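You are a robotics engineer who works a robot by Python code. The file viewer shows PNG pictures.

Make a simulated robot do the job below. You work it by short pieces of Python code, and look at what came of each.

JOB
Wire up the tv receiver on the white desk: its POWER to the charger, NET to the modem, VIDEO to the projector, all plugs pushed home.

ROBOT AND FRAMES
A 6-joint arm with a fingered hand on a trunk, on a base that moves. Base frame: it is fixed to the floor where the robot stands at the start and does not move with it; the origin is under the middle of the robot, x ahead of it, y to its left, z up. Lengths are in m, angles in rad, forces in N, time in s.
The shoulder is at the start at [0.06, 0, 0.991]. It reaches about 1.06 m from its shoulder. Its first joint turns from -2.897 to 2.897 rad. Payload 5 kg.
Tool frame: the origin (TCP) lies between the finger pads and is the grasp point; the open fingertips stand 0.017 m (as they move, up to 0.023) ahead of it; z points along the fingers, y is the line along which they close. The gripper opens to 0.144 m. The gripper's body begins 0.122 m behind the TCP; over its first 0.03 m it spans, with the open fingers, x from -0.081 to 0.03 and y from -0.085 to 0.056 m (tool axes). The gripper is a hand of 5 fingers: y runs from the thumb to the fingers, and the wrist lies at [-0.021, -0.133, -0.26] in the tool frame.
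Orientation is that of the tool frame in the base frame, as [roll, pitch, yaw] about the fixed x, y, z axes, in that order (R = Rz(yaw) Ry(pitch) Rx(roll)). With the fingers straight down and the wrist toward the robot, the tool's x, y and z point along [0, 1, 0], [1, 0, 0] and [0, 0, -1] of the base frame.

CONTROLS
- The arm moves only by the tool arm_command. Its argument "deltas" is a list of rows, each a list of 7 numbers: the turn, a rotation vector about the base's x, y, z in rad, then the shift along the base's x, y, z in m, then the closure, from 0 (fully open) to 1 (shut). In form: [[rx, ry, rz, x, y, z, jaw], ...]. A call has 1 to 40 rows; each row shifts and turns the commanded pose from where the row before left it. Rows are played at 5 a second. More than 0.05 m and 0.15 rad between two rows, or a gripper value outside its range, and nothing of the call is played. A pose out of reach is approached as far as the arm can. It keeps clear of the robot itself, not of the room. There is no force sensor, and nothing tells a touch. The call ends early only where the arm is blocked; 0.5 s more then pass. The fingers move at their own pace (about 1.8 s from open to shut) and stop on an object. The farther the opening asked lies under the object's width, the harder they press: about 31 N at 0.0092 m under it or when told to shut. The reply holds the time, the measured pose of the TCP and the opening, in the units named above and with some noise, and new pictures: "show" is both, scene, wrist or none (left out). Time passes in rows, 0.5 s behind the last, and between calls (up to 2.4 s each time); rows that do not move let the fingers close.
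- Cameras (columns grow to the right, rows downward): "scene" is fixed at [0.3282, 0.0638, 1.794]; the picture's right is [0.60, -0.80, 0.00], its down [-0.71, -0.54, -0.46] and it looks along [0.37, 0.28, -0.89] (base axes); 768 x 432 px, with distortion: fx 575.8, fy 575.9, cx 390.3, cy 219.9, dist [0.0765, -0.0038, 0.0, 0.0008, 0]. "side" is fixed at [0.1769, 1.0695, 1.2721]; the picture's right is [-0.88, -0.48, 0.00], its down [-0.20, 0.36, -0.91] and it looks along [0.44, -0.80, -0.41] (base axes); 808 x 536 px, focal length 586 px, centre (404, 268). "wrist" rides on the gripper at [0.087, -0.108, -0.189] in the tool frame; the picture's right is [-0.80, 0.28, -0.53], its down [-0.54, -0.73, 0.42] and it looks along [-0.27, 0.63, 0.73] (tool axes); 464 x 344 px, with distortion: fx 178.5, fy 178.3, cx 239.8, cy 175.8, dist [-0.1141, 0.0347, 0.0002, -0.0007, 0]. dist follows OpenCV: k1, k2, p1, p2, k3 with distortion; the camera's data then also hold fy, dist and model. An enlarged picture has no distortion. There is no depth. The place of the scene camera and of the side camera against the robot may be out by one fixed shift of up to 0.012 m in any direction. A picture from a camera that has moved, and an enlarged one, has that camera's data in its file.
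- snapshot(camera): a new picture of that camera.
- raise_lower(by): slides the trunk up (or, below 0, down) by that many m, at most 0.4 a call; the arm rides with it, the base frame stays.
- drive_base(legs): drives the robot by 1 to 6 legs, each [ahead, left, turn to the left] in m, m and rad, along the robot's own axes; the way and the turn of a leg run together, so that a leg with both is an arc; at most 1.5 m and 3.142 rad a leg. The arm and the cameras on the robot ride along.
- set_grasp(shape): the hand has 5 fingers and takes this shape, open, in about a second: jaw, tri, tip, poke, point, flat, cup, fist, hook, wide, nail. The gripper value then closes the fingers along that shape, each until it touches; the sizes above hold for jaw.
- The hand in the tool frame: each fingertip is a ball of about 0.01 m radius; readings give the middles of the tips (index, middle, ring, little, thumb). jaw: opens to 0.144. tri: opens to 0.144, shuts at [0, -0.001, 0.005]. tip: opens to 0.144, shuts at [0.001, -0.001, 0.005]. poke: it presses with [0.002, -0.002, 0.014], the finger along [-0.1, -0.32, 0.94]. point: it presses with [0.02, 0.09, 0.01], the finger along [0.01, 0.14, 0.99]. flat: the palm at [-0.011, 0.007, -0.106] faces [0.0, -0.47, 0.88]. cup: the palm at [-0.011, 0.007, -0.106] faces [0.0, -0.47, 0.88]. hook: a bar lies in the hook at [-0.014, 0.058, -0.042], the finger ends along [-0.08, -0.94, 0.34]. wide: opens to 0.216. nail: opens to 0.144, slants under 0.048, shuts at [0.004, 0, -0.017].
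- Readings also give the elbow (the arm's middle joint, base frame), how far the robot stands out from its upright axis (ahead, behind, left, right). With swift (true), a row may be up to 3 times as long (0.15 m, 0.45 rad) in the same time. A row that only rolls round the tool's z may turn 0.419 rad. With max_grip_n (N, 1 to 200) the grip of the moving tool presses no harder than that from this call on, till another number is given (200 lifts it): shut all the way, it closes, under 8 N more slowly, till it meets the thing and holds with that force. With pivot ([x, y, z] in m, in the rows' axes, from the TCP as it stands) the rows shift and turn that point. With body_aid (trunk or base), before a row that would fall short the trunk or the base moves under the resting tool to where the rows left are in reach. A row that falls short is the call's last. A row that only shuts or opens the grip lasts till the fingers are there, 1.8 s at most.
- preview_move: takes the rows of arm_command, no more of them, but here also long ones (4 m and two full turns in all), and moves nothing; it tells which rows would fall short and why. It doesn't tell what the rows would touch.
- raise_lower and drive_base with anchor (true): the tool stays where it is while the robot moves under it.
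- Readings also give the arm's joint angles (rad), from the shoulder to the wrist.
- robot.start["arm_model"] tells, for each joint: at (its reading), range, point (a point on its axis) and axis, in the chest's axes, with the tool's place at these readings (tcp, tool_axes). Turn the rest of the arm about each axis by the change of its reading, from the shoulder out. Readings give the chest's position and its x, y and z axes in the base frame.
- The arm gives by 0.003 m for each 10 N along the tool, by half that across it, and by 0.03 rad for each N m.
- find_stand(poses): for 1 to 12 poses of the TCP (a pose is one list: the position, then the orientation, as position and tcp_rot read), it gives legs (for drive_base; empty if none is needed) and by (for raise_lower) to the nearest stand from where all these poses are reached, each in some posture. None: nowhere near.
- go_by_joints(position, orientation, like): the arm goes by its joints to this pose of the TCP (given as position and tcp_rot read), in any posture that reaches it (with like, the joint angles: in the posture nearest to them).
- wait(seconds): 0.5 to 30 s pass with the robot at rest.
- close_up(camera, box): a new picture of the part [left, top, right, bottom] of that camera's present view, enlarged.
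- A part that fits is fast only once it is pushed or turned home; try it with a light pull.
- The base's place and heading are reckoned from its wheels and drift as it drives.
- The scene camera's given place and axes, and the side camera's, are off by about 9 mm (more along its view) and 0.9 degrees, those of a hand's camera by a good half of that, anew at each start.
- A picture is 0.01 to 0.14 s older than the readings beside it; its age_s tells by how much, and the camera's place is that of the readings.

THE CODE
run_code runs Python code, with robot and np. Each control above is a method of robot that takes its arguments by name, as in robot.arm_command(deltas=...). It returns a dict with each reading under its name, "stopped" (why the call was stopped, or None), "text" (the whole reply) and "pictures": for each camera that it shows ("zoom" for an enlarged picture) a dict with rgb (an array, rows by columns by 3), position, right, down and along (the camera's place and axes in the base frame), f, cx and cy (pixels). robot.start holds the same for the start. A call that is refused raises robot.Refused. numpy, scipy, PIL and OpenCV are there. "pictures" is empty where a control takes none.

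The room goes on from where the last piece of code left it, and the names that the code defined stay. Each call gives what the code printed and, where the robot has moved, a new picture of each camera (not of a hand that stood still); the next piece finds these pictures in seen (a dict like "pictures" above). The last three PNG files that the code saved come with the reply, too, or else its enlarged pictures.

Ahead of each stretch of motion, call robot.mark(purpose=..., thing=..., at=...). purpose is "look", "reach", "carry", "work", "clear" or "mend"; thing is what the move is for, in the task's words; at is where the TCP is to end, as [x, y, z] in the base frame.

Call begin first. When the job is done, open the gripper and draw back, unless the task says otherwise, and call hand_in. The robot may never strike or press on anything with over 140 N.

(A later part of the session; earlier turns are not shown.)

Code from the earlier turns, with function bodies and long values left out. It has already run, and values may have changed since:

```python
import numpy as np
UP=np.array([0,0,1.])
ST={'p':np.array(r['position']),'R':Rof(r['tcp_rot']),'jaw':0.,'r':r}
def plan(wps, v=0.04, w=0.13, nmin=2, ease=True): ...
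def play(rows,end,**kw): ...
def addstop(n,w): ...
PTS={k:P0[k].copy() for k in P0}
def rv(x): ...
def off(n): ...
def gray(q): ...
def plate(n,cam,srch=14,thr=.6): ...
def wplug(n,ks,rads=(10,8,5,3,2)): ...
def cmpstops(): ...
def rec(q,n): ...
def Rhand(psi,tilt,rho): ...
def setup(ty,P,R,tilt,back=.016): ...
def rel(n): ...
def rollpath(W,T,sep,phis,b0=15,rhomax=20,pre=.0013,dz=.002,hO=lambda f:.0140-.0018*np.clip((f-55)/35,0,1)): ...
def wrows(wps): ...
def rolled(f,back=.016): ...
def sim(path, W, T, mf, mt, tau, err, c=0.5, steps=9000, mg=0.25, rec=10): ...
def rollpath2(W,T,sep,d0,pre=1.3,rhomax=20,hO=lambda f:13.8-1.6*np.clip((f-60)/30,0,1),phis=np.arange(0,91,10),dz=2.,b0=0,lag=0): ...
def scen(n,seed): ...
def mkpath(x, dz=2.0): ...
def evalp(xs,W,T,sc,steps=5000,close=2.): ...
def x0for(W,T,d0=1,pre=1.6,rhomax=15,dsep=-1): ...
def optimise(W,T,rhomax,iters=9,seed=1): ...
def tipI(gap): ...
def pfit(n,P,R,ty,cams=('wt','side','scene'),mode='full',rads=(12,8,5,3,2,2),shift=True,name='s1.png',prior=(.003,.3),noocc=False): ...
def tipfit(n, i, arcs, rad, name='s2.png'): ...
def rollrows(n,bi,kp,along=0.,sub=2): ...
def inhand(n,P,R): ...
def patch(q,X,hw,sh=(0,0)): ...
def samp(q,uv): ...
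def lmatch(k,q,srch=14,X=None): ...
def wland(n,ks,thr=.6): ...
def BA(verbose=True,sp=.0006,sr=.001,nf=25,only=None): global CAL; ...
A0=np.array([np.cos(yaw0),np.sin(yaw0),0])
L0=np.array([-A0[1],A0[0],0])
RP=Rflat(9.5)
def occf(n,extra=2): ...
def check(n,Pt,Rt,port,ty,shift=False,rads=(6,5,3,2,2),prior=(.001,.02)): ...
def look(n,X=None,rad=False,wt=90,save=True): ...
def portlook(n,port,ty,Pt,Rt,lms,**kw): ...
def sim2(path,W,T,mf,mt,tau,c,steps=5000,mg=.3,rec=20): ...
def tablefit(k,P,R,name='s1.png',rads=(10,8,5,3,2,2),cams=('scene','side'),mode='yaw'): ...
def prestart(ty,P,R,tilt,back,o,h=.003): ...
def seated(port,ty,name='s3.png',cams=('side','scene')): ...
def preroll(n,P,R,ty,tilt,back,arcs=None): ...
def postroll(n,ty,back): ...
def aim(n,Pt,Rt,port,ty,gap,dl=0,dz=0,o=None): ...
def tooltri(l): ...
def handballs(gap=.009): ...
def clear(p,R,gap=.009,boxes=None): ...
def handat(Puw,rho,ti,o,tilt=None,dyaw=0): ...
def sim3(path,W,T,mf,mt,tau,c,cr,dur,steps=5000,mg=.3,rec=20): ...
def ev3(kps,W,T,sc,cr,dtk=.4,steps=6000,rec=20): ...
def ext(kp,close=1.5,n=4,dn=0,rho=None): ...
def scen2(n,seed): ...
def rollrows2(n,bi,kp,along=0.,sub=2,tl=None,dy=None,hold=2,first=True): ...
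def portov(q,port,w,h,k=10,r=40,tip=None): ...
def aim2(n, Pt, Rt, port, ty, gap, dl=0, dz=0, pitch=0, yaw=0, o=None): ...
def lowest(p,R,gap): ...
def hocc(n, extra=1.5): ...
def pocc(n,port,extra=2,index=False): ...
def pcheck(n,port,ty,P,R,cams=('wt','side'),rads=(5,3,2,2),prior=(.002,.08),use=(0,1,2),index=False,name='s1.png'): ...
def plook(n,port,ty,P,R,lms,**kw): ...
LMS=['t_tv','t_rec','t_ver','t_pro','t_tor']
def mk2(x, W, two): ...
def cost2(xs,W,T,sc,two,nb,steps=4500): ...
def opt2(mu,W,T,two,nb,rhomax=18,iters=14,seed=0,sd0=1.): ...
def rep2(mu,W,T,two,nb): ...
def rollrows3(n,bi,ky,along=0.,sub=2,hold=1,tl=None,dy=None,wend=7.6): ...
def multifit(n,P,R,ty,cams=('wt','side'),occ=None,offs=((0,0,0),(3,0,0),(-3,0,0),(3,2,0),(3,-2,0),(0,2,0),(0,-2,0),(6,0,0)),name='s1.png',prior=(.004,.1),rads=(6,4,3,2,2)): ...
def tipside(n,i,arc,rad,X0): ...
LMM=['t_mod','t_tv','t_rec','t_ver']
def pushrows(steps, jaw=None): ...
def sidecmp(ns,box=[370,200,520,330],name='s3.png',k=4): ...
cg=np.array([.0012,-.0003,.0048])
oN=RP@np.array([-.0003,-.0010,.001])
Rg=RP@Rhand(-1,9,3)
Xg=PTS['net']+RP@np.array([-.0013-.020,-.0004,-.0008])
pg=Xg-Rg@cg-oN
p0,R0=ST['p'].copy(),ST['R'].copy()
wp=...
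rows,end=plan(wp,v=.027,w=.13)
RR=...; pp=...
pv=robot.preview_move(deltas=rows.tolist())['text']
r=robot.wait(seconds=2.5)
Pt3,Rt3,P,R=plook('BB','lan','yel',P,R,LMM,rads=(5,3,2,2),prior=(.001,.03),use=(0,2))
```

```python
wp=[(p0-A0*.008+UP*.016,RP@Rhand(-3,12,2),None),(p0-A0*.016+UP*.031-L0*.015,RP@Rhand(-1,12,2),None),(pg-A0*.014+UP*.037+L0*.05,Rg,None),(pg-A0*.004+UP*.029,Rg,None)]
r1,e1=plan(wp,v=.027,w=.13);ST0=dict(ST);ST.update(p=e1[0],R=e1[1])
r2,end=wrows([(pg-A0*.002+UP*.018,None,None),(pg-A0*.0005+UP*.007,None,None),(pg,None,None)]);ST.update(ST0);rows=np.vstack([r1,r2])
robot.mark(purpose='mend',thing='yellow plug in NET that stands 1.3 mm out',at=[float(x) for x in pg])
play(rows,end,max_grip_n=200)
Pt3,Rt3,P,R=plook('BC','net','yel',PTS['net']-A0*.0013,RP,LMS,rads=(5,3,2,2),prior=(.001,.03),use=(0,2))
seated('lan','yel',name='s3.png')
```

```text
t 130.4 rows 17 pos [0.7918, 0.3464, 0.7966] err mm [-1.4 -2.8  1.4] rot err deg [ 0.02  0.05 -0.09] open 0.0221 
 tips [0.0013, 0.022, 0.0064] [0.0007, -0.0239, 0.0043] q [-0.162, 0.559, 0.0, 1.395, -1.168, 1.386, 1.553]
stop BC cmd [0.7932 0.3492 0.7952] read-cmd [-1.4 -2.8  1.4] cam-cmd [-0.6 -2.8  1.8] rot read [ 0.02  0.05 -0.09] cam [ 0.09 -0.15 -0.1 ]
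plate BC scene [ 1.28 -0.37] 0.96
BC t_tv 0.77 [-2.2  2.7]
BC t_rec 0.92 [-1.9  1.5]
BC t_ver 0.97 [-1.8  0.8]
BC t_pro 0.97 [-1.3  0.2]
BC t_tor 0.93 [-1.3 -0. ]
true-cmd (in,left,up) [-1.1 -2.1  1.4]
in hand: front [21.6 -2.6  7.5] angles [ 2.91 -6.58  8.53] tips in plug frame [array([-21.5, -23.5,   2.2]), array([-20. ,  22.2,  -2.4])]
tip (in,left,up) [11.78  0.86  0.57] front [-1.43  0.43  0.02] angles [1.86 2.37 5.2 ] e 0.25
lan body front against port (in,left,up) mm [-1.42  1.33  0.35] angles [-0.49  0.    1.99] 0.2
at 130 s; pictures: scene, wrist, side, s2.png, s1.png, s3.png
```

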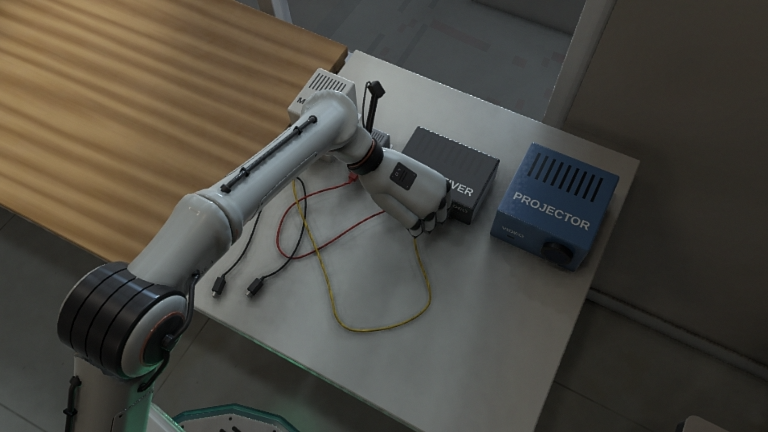

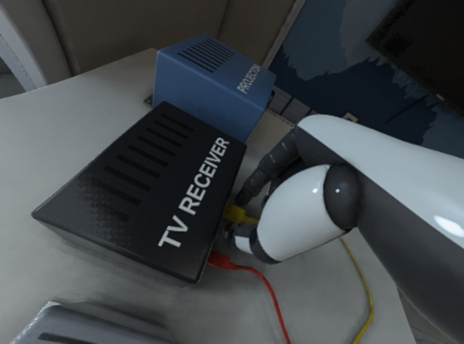

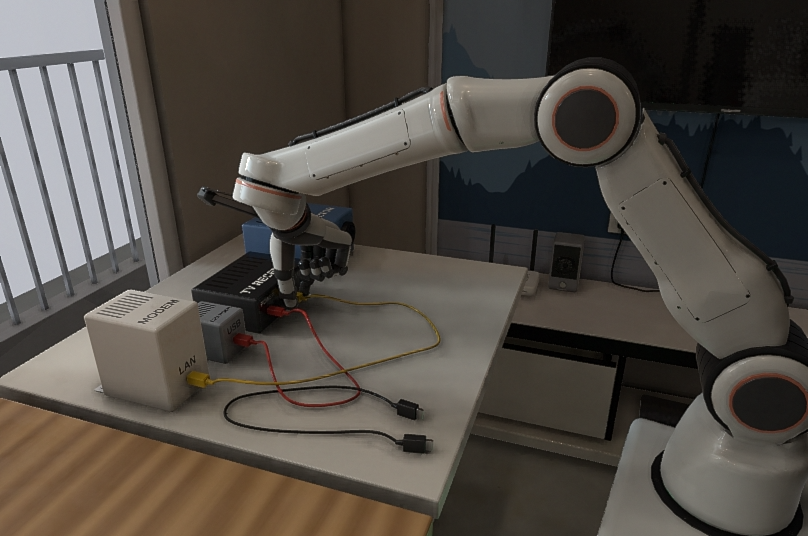

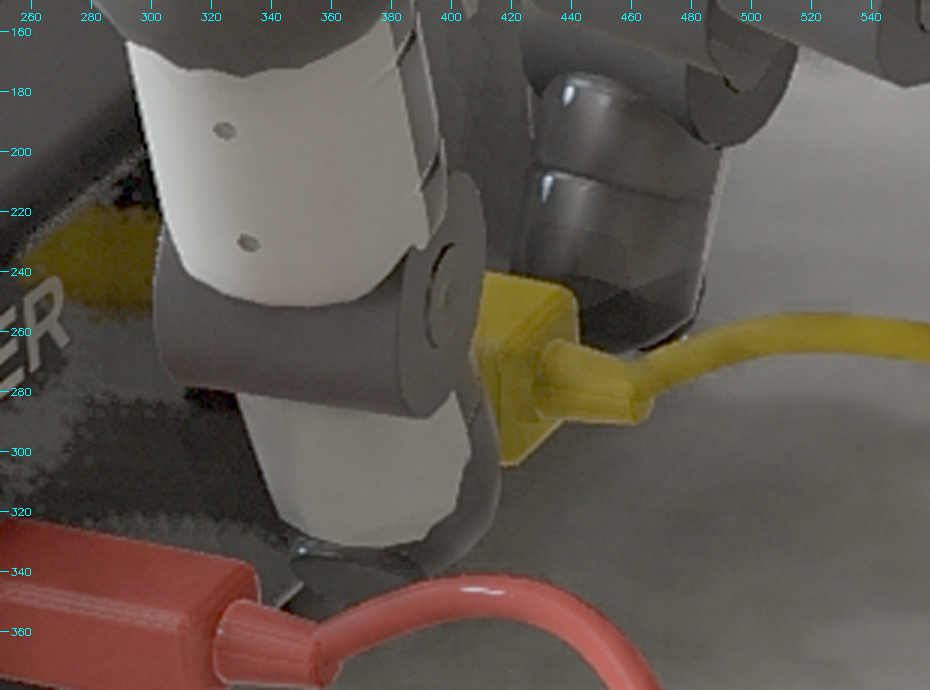

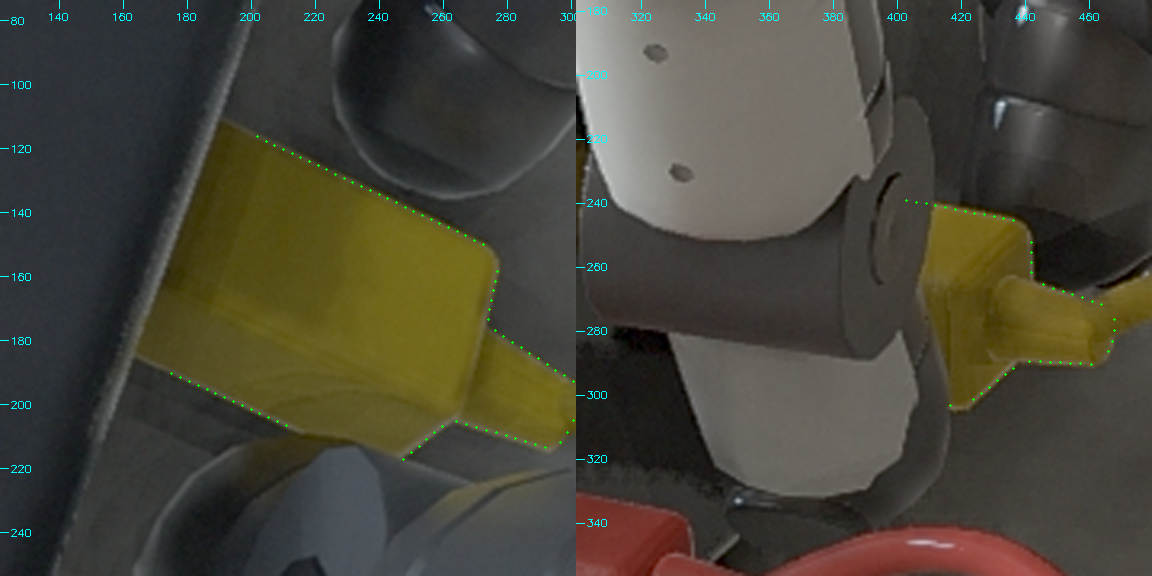

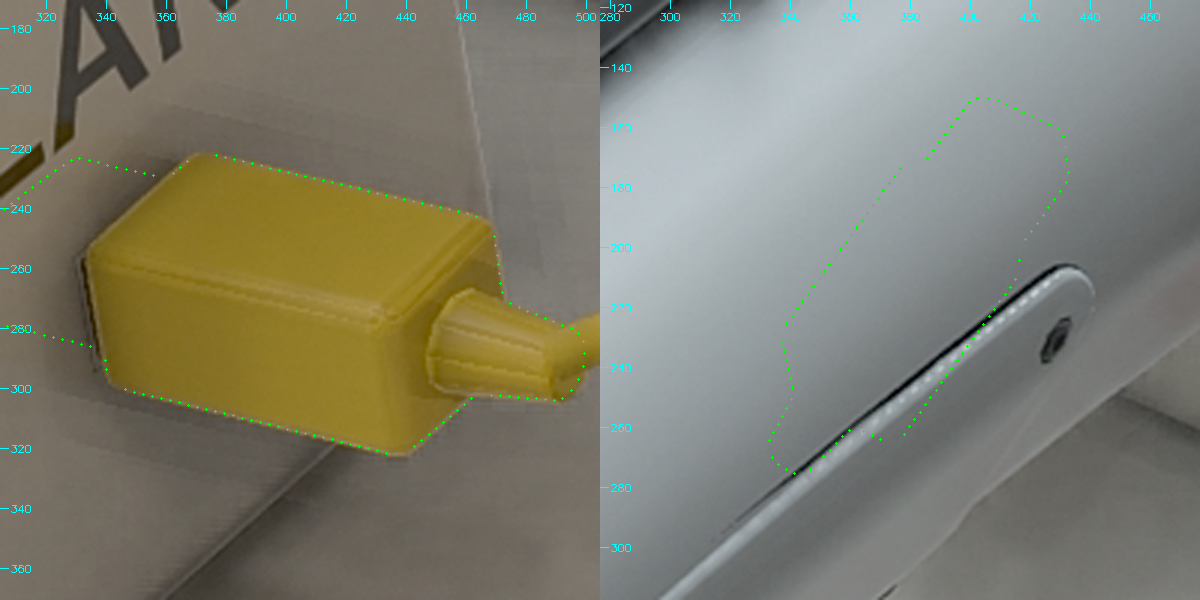

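```python
rows,end=pushrows([(0,1.8,.6,-2.3,0),(0,1.8,.6,-2.3,0),(2.5,1.8,.7,-4.5,0),(5,1.8,.7,-7,0),(7.3,1.8,.7,-9,0),(8.8,1.8,.7,-10.3,0)],1.)
rows[0,6]=ST['jaw']
robot.mark(purpose='work',thing='yellow plug: press home in NET',at=[float(x) for x in end[0]])
play(rows,end,max_grip_n=200)
Pt3,Rt3,P,R=plook('BD','net','yel',PTS['net'],RP,LMS,rads=(6,4,3,2,2),prior=(.002,.03),use=(0,2))
sidecmp(['AP','BC','BD'],[315,215,480,320],k=3.7)
```

```text
t 132.6 rows 6 pos [0.7978, 0.3502, 0.7974] err mm [-3.9 -2.6  1.5] rot err deg [-0.02  0.45 -0.34] open 0.0073 
 tips [0.0025, 0.0158, 0.006] [-0.0053, -0.0144, 0.0034] q [-0.178, 0.667, 0.0, 1.218, -1.215, 1.618, 1.553]
stop BD cmd [0.8017 0.3528 0.7959] read-cmd [-3.9 -2.6  1.5] cam-cmd [-4.5 -4.7  1.8] rot read [-0.02  0.45 -0.34] cam [-0.    0.44 -0.4 ]
plate BD scene [-0.98 -1.63] 0.97
BD t_tv 0.76 [ 0.5 -1.9]
BD t_rec 0.91 [ 0.7 -0.3]
BD t_ver 0.97 [0.6 0.3]
BD t_pro 0.98 [0.3 1.2]
BD t_tor 0.93 [0.5 1.2]
true-cmd (in,left,up) [-4.8 -2.5  1.5]
in hand: front [17.5 -3.3  8. ] angles [12.95 -8.97  4.77] tips in plug frame [array([-19. , -15.3,   0.4]), array([-20.3,  16. ,   0.2])]
tip (in,left,up) [13.11 -0.29 -0.82] front [-0.12 -0.55 -0.52] angles [ 1.1  -1.29 -0.04] e 0.26
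at 133 s; pictures: scene, wrist, side, s2.png, s1.png, s3.png
```

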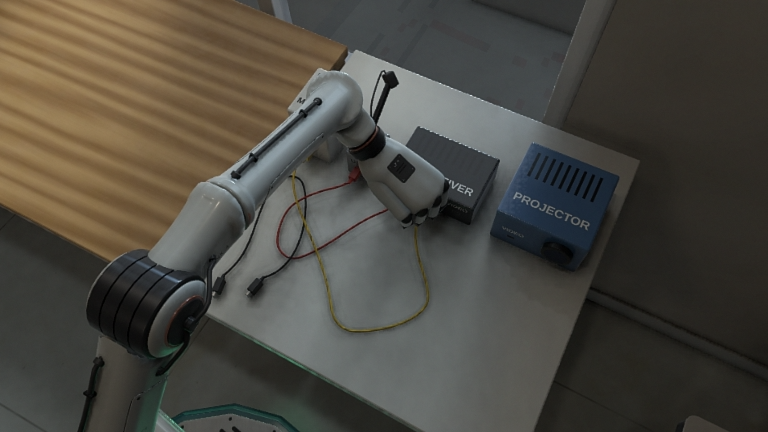

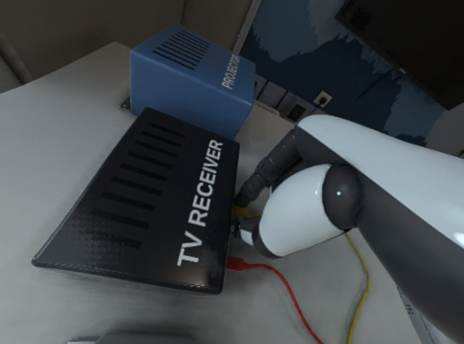

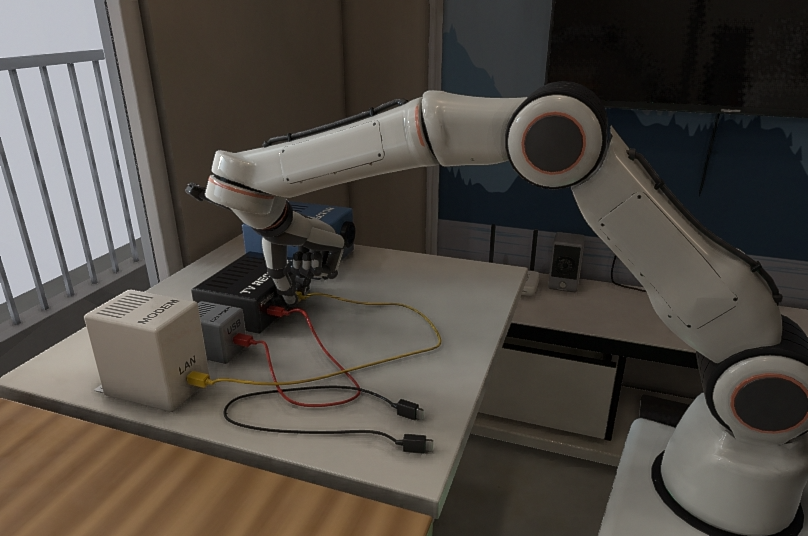

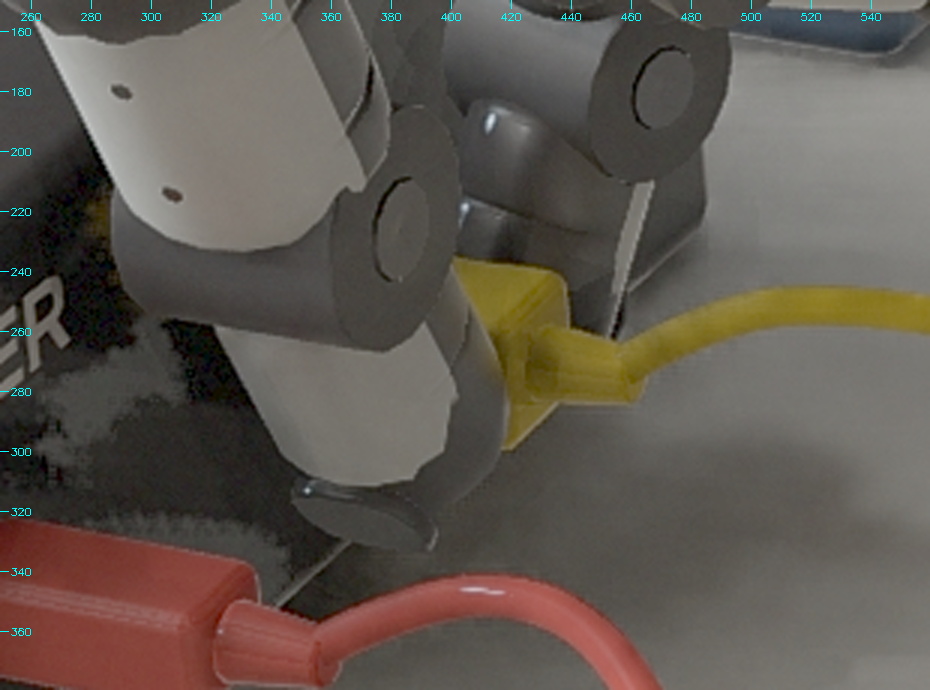

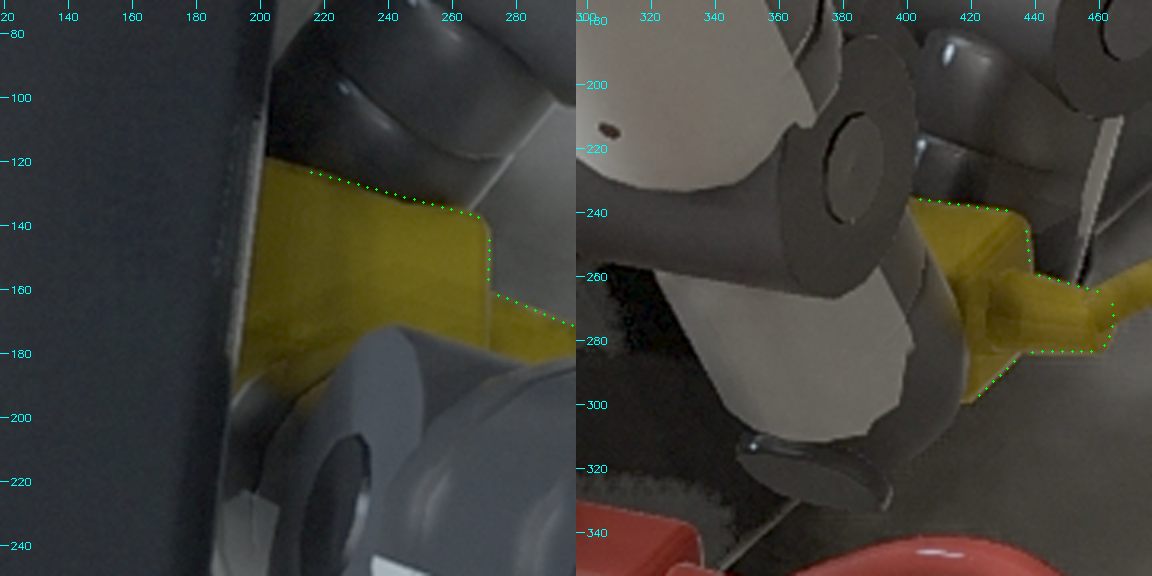

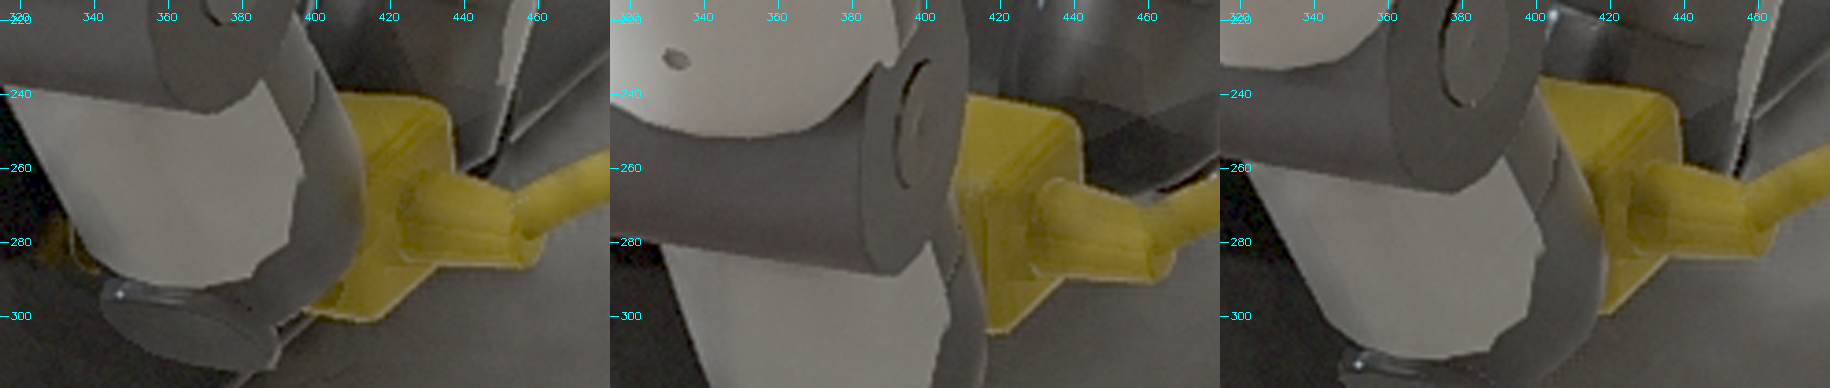

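```python
rows,end=pushrows([(1.2,.7,-.5,-1.2,.3),(2.6,.8,-.7,-2.2,.6),(3.2,.8,-.8,-2.6,.8)],1.)
play(rows,end,max_grip_n=200)
Pt3,Rt3,P,R=plook('BE','net','yel',PTS['net'],RP,LMS,rads=(6,4,3,2,2),prior=(.002,.03),use=(0,2))
sidecmp(['AP','BD','BE'],[315,215,480,320],k=3.7)
```

```text
t 133.5 rows 3 pos [0.7986, 0.3518, 0.7968] err mm [-6.  -2.3  1.7] rot err deg [ 0.14  0.6  -0.39] open 0.0073 
 tips [0.0025, 0.0158, 0.006] [-0.0053, -0.0129, 0.0021] q [-0.18, 0.689, 0.0, 1.183, -1.223, 1.66, 1.569]
stop BE cmd [0.8046 0.3541 0.7951] read-cmd [-6.  -2.3  1.7] cam-cmd [-6.3 -4.1  2.6] rot read [ 0.14  0.6  -0.39] cam [ 0.05  0.58 -0.34]
plate BE scene [ 1.28 -0.34] 0.97
BE t_tv 0.76 [1.6 2.6]
BE t_rec 0.91 [1.1 2.1]
BE t_ver 0.97 [0.7 1.4]
BE t_pro 0.98 [0.3 0.6]
BE t_tor 0.93 [0.2 0.3]
true-cmd (in,left,up) [-6.3 -2.3  1.9]
in hand: front [16.2 -3.2  7.4] angles [14.37 -8.18  4.75] tips in plug frame [array([-18. , -15.1,   0.1]), array([-19. ,  14.9,   1.4])]
tip (in,left,up) [13.41 -0.09 -0.29] front [ 0.18 -0.07 -0.3 ] angles [-0.05  0.05 -0.23] e 0.25
at 133 s; pictures: scene, wrist, side, s2.png, s1.png, s3.png
```

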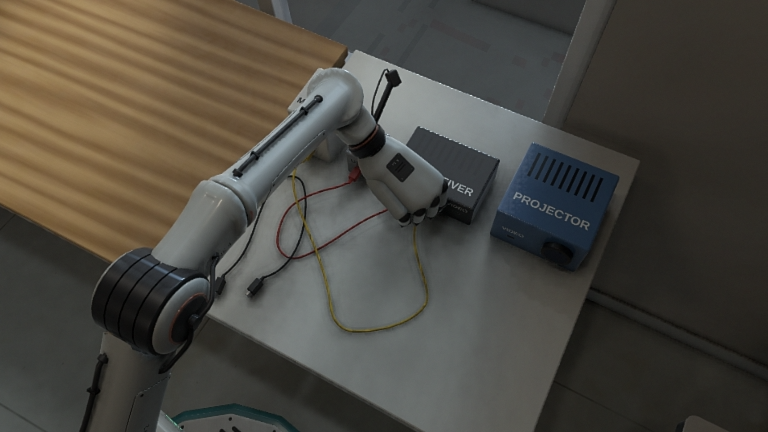

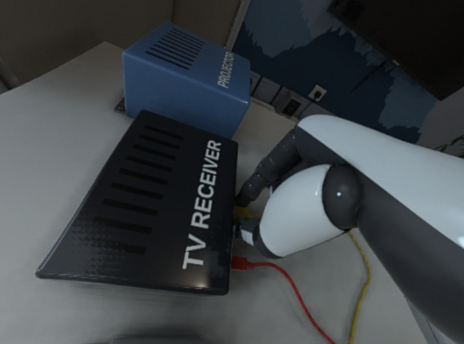

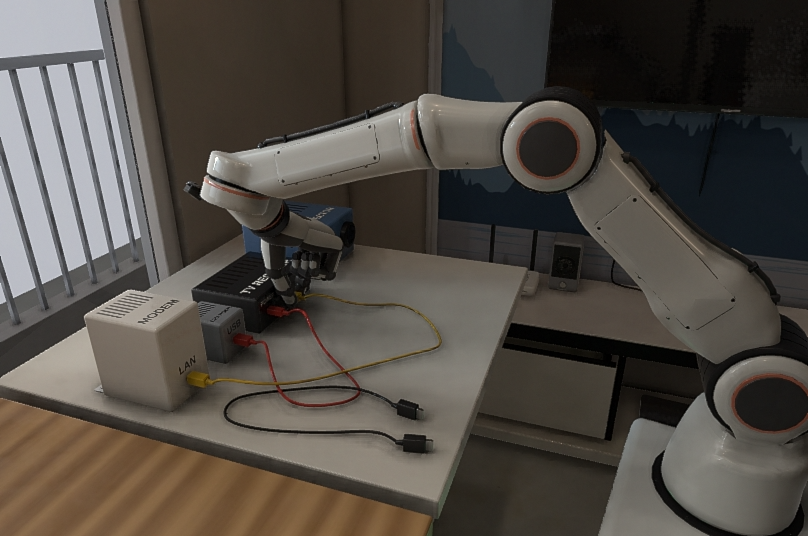

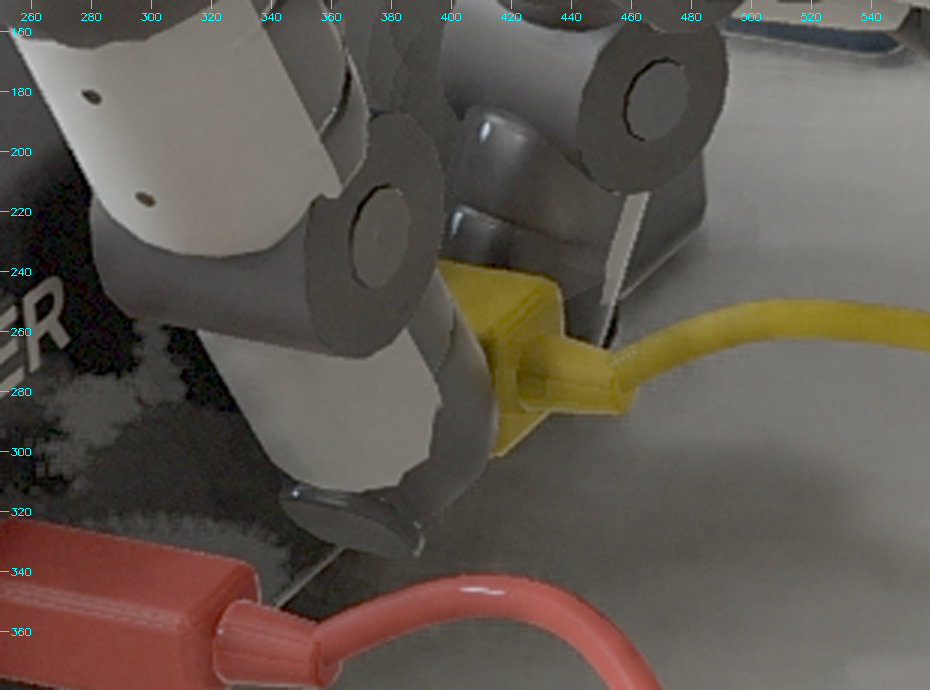

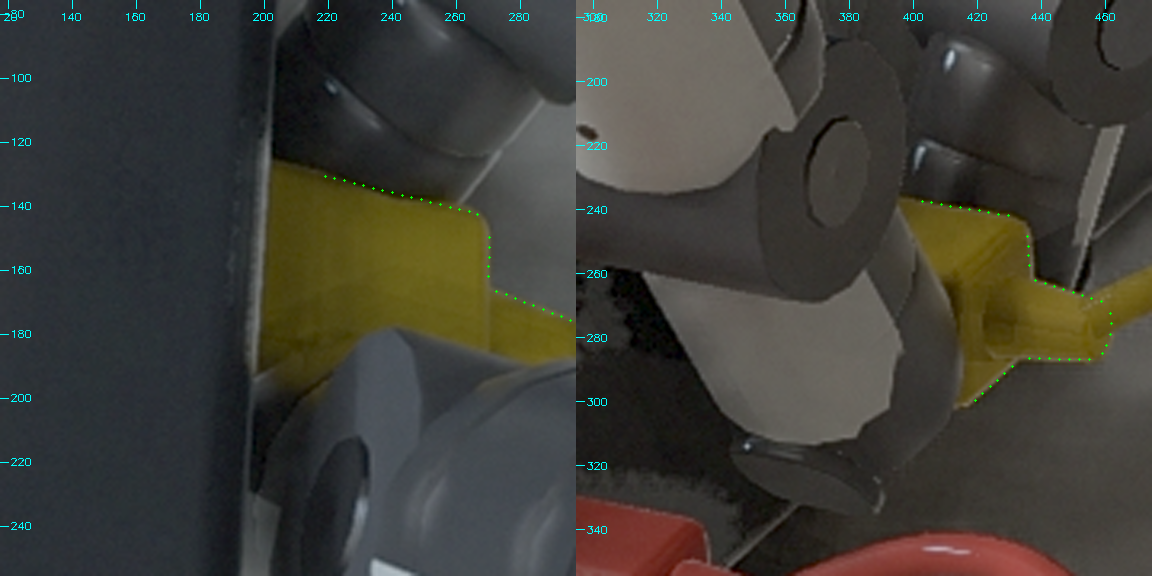

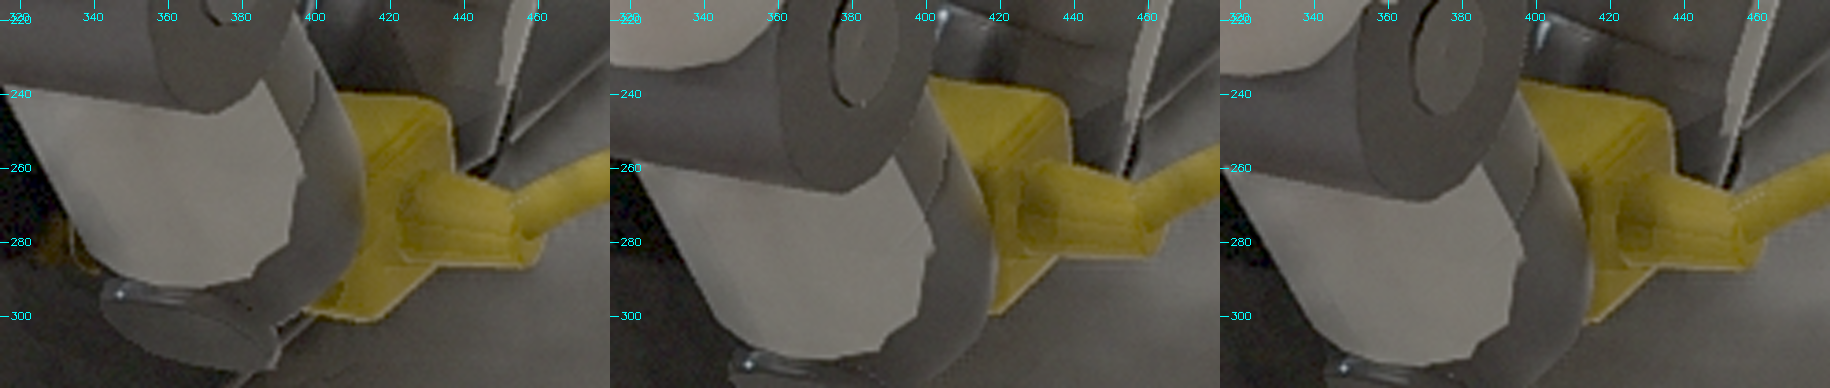

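```python
rows,end=pushrows([(-2.6,0,.2,2.5,0),(-5.2,0,.4,5.3,0),(-7.2,0,.55,7.6,0),(-8.2,0,.6,8.8,0)],1.)
robot.mark(purpose='work',thing='yellow plug in NET: light pull to check',at=[float(x) for x in end[0]])
play(rows,end,max_grip_n=200)
Pt3,Rt3,P,R=plook('BF','net','yel',PTS['net'],RP,LMS,rads=(6,4,3,2,2),prior=(.002,.03),use=(0,2))
sidecmp(['BC','BE','BF'],[315,215,480,320],k=3.7)
```

```text
t 134.5 rows 4 pos [0.7963, 0.3499, 0.7975] err mm [-0.2 -2.6  1.8] rot err deg [ 0.33  0.   -0.44] open 0.0074 
 tips [0.0025, 0.0158, 0.006] [-0.0024, -0.0144, 0.0039] q [-0.171, 0.593, 0.0, 1.337, -1.178, 1.461, 1.58]
stop BF cmd [0.7965 0.3525 0.7957] read-cmd [-0.2 -2.6  1.8] cam-cmd [-0.8 -3.2  2.1] rot read [ 0.33  0.   -0.44] cam [ 0.12 -0.05 -0.36]
plate BF scene [ 1.9 -1.6] 0.96
BF t_tv 0.78 [1.6 2. ]
BF t_rec 0.92 [1.3 1.8]
BF t_ver 0.97 [1.3 1.2]
BF t_pro 0.98 [1.2 0.5]
BF t_tor 0.93 [ 1. -0.]
true-cmd (in,left,up) [-0.7 -2.2  1.5]
in hand: front [18.9 -0.7  8.5] angles [ 5.76 -9.74  3.85] tips in plug frame [array([-18.1, -14.8,   0.4]), array([-20.3,  15.8,   0.1])]
tip (in,left,up) [13.41 -0.34 -0.47] front [ 0.18 -0.37 -0.41] angles [ 0.16 -0.26  0.24] e 0.24
at 135 s; pictures: scene, wrist, side, s2.png, s1.png, s3.png
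```

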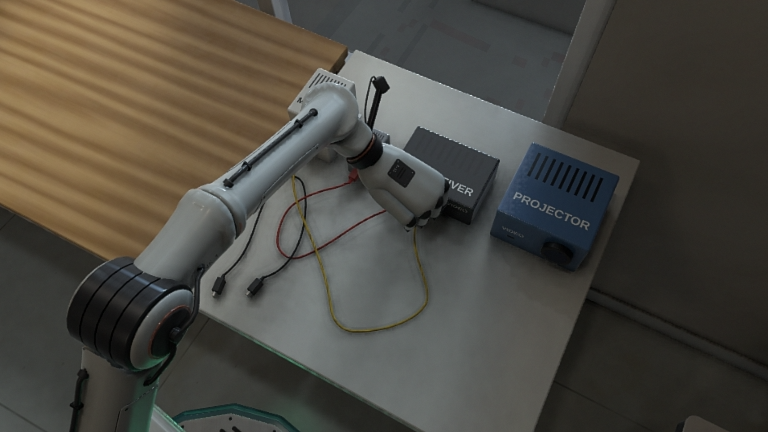

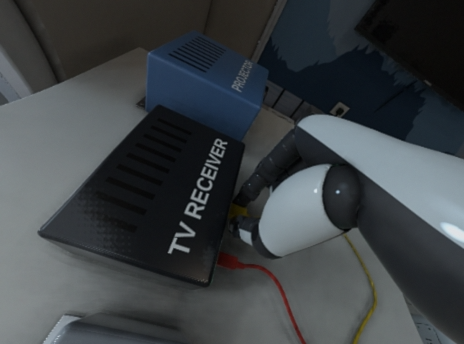

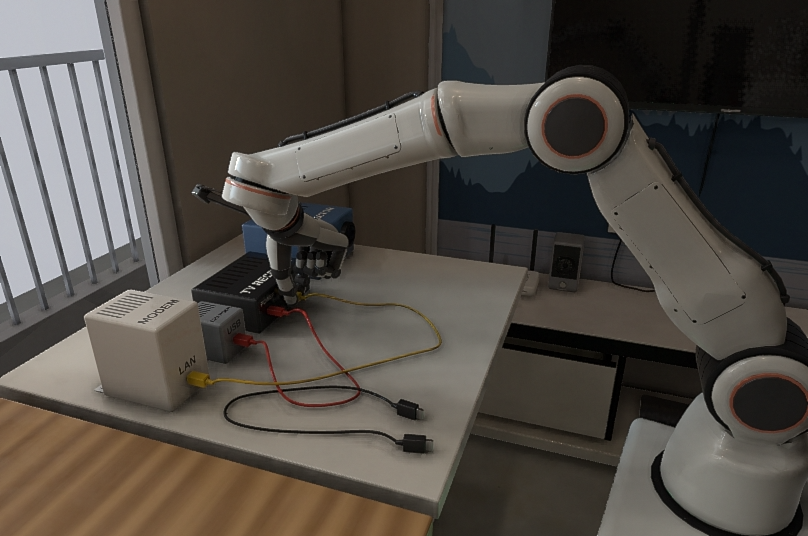

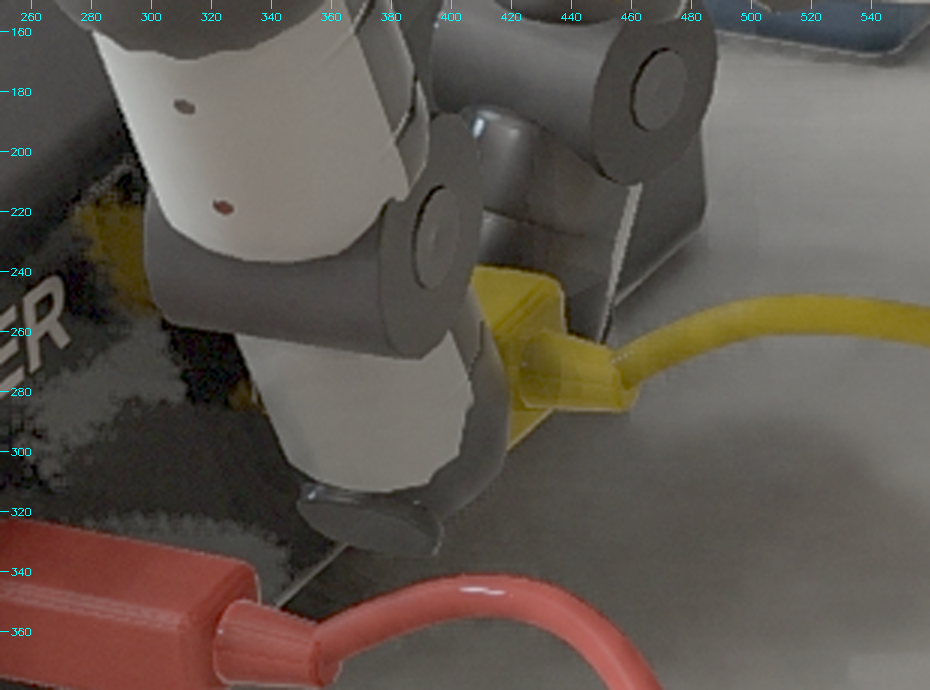

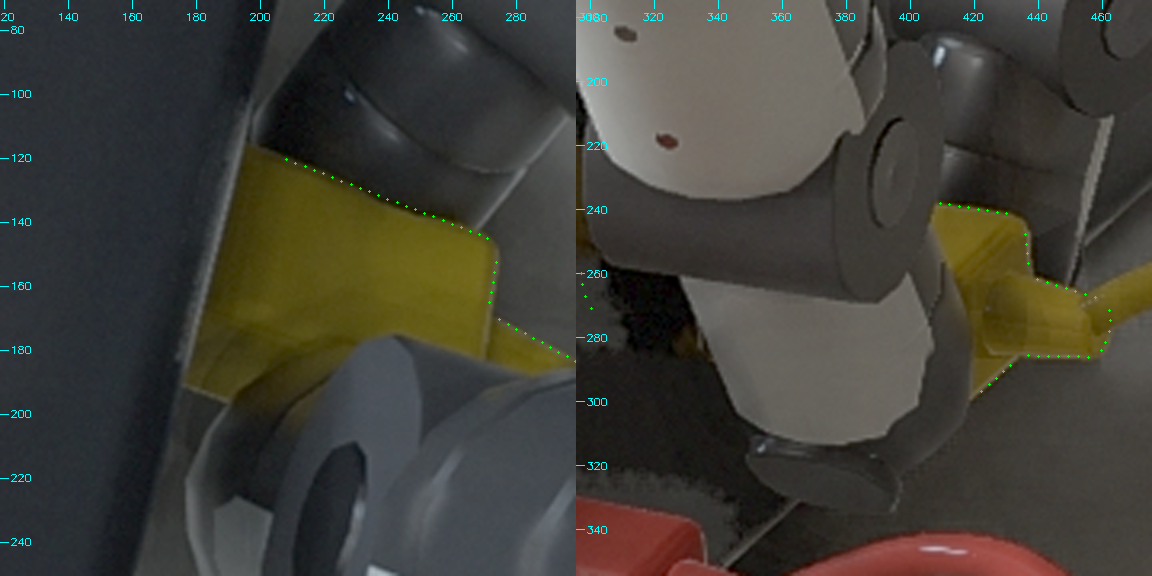

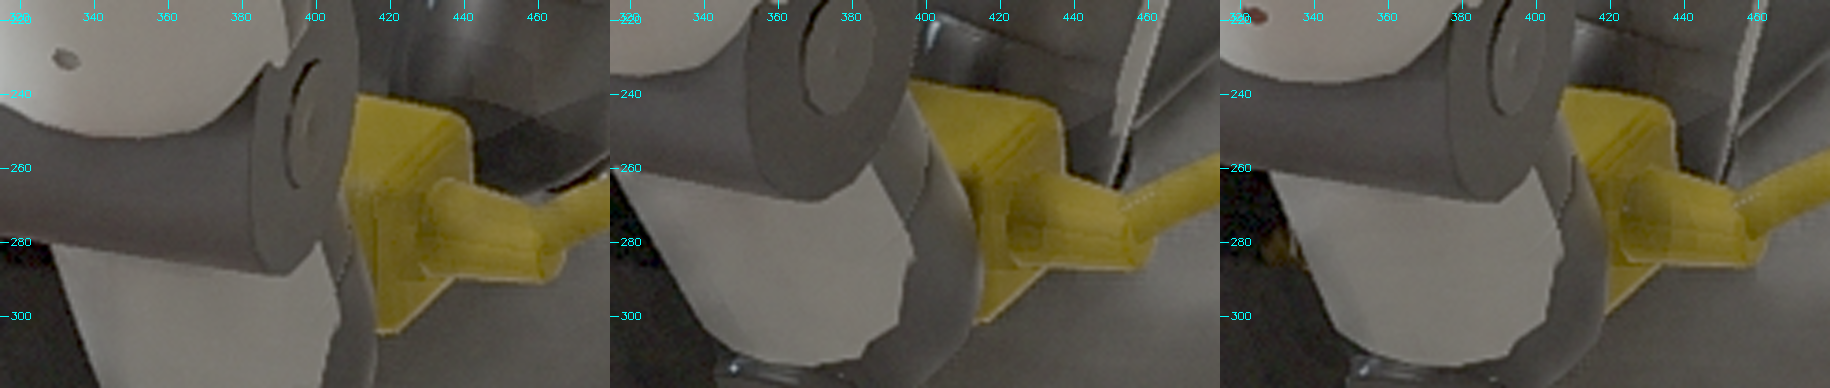

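```python
rows,end=pushrows([(-.7,0,0,.9,0),(-1.3,0,0,1.6,0)],1.)
play(rows,end,max_grip_n=200)
Pt3,Rt3,P,R=plook('BG','net','yel',PTS['net'],RP,LMS,rads=(6,4,3,2,2),prior=(.002,.03),use=(0,2))
sidecmp(['BC','BF','BG'],[315,215,480,320],k=3.7)
```

```text
t 135.3 rows 2 pos [0.796, 0.3495, 0.7978] err mm [ 0.8 -2.7  2.1] rot err deg [ 0.04  0.04 -0.2 ] open 0.0073 
 tips [0.0025, 0.0158, 0.006] [-0.0024, -0.0144, 0.0039] q [-0.169, 0.579, 0.0, 1.36, -1.175, 1.429, 1.573]
stop BG cmd [0.7952 0.3522 0.7957] read-cmd [ 0.8 -2.7  2.1] cam-cmd [ 1.6 -2.7  3.8] rot read [ 0.04  0.04 -0.2 ] cam [ 0.08  0.1  -0.27]
plate BG scene [-0.42  6.84] 0.97
BG t_tv 0.78 [-6.  -0.8]
BG t_rec 0.92 [-4.3 -2.8]
BG t_ver 0.97 [-3.6 -3.7]
BG t_pro 0.97 [-2.7 -4.7]
BG t_tor 0.93 [-2.1 -4.2]
true-cmd (in,left,up) [ 0.3 -2.5  1.9]
in hand: front [19.  -0.3  8.9] angles [  4.79 -10.4    3.65] tips in plug frame [array([-18. , -14.7,   0.6]), array([-20.7,  15.8,   0.3])]
tip (in,left,up) [13.14 -0.39 -0.61] front [-0.09 -0.58 -0.4 ] angles [ 0.82 -0.93  0.17] e 0.24
at 135 s; pictures: scene, wrist, side, s2.png, s1.png, s3.png
```

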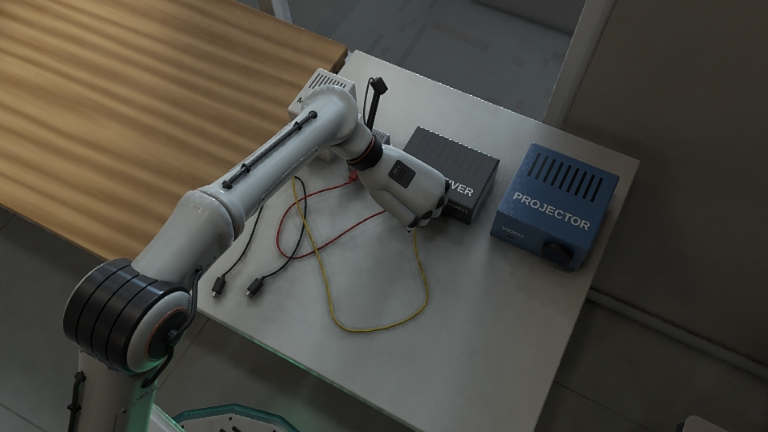

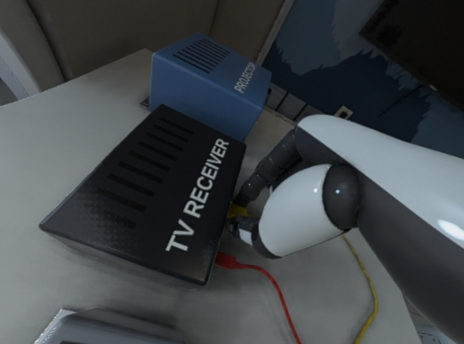

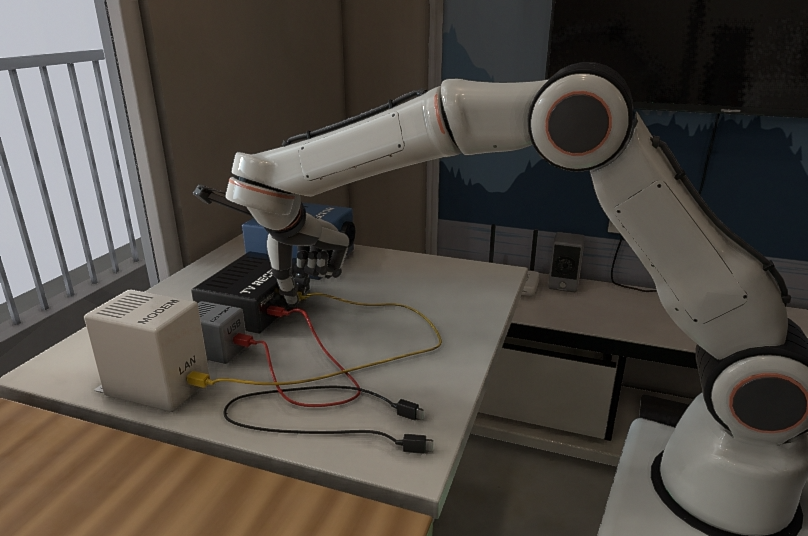

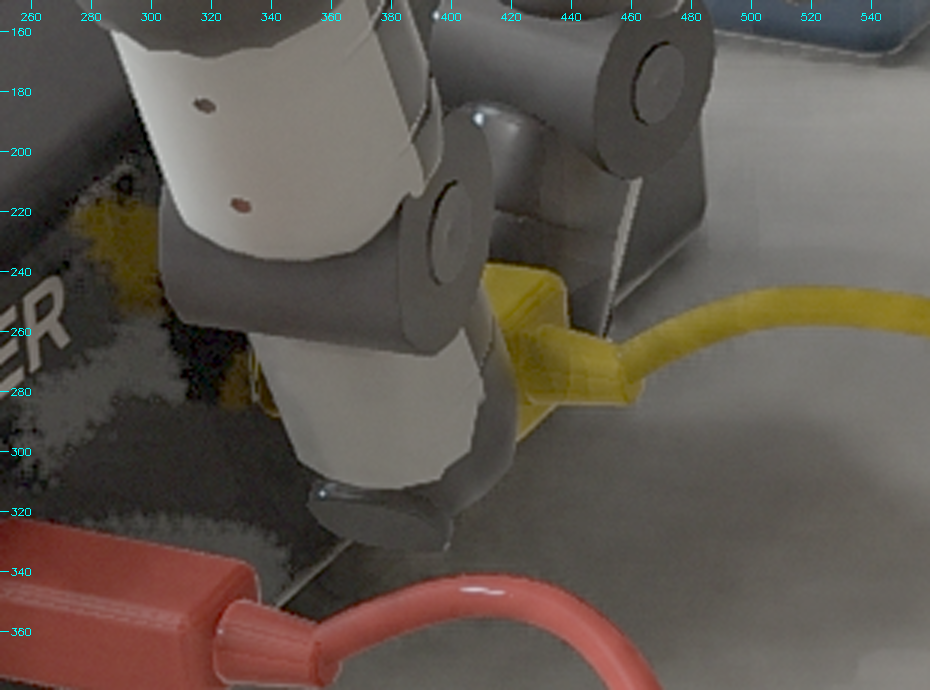

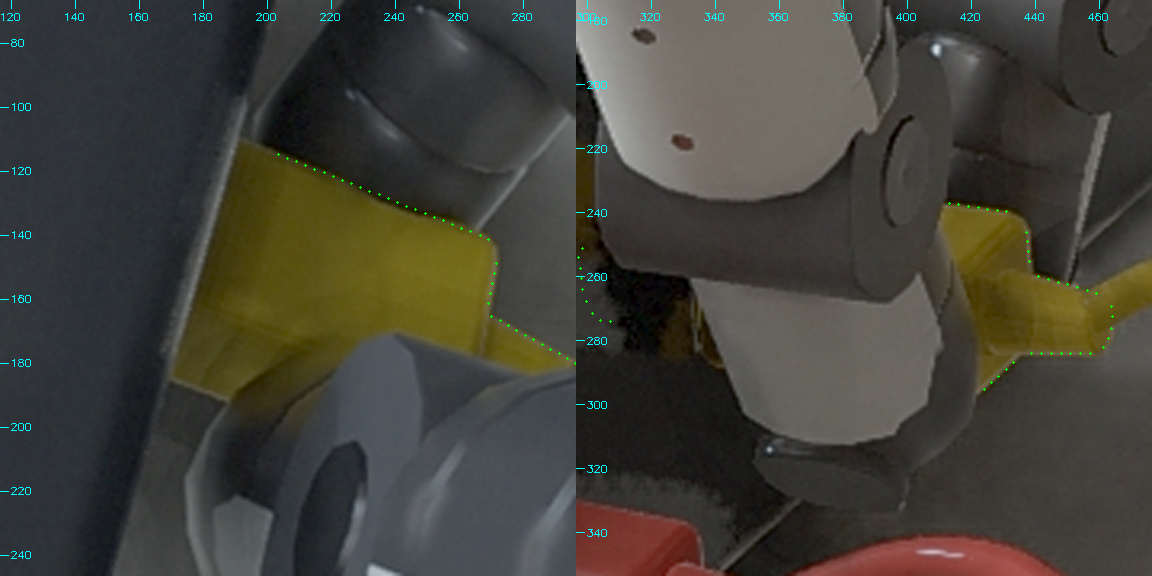

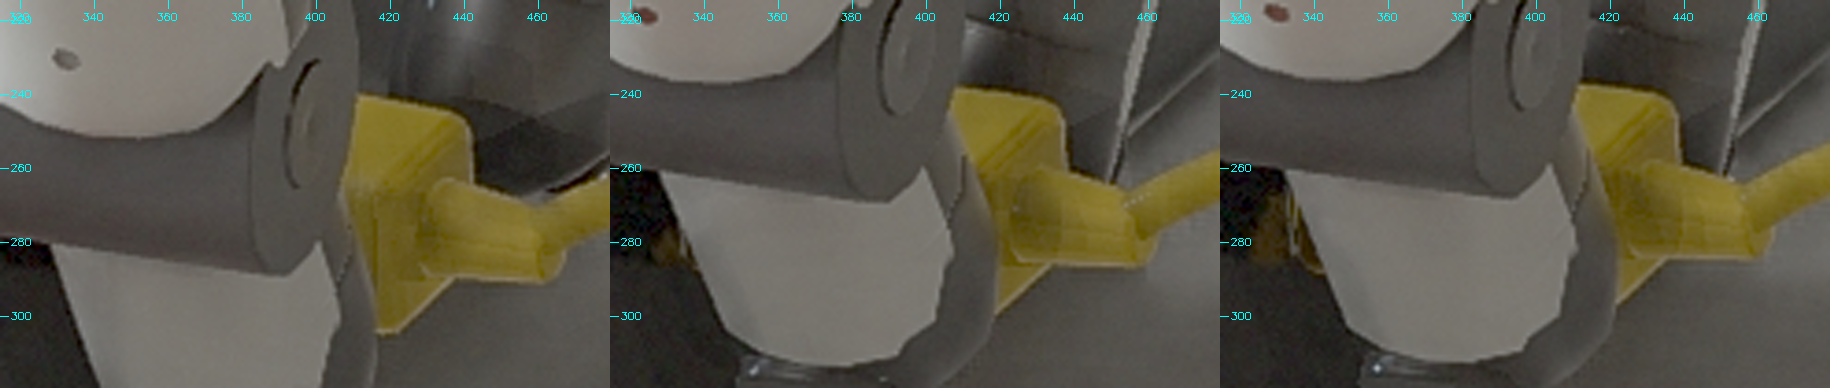

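```python
rows,end=pushrows([(2.2,.3,-.4,-2.8,0),(3.4,.3,-.5,-4,0),(2.4,.3,-.4,-3,0),(2.4,.3,-.4,-3,0),(2.4,.3,-.4,-3,0)],1.)
rows[-1,6]=.84;end=(end[0],end[1],.84)
robot.mark(purpose='clear',thing='yellow plug in NET: let go',at=[float(x) for x in end[0]])
play(rows,end,max_grip_n=200)
Pt3,Rt3,P,R=plook('BH','net','yel',PTS['net'],RP,LMS,rads=(6,4,3,2,2),prior=(.002,.03),use=(0,2))
sidecmp(['BC','BG','BH'],[315,215,480,320],k=3.7)
```

```text
t 137.6 rows 5 pos [0.7961, 0.3518, 0.7972] err mm [-1.4 -1.2  1.9] rot err deg [-0.02  0.15 -0.3 ] open 0.0242 
 tips [0.0015, 0.0217, 0.0054] [-0.0002, -0.0228, 0.0038] q [-0.176, 0.611, 0.0, 1.312, -1.19, 1.494, 1.58]
stop BH cmd [0.7975 0.353  0.7953] read-cmd [-1.4 -1.2  1.9] cam-cmd [ 0.3 -3.4  2.2] rot read [-0.02  0.15 -0.3 ] cam [-0.1   0.07 -0.39]
plate BH scene [-2.04  1.18] 0.97
BH t_tv 0.77 [-2.9 -3.9]
BH t_rec 0.92 [-2.2 -3. ]
BH t_ver 0.97 [-1.7 -2.6]
BH t_pro 0.98 [-1.1 -1.8]
BH t_tor 0.93 [-0.7 -1.4]
true-cmd (in,left,up) [-0.6 -2.   1.5]
in hand: front [17.5 -1.5  6.7] angles [ 8.   -7.64  9.98] tips in plug frame [array([-19.1, -20.7,   2.4]), array([-14.8,  23.3,  -3.2])]
tip (in,left,up) [12.93  1.06  0.98] front [-0.29  0.8   0.62] angles [1.12 1.55 5.83] e 0.28
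at 138 s; pictures: scene, wrist, side, s2.png, s1.png, s3.png
```

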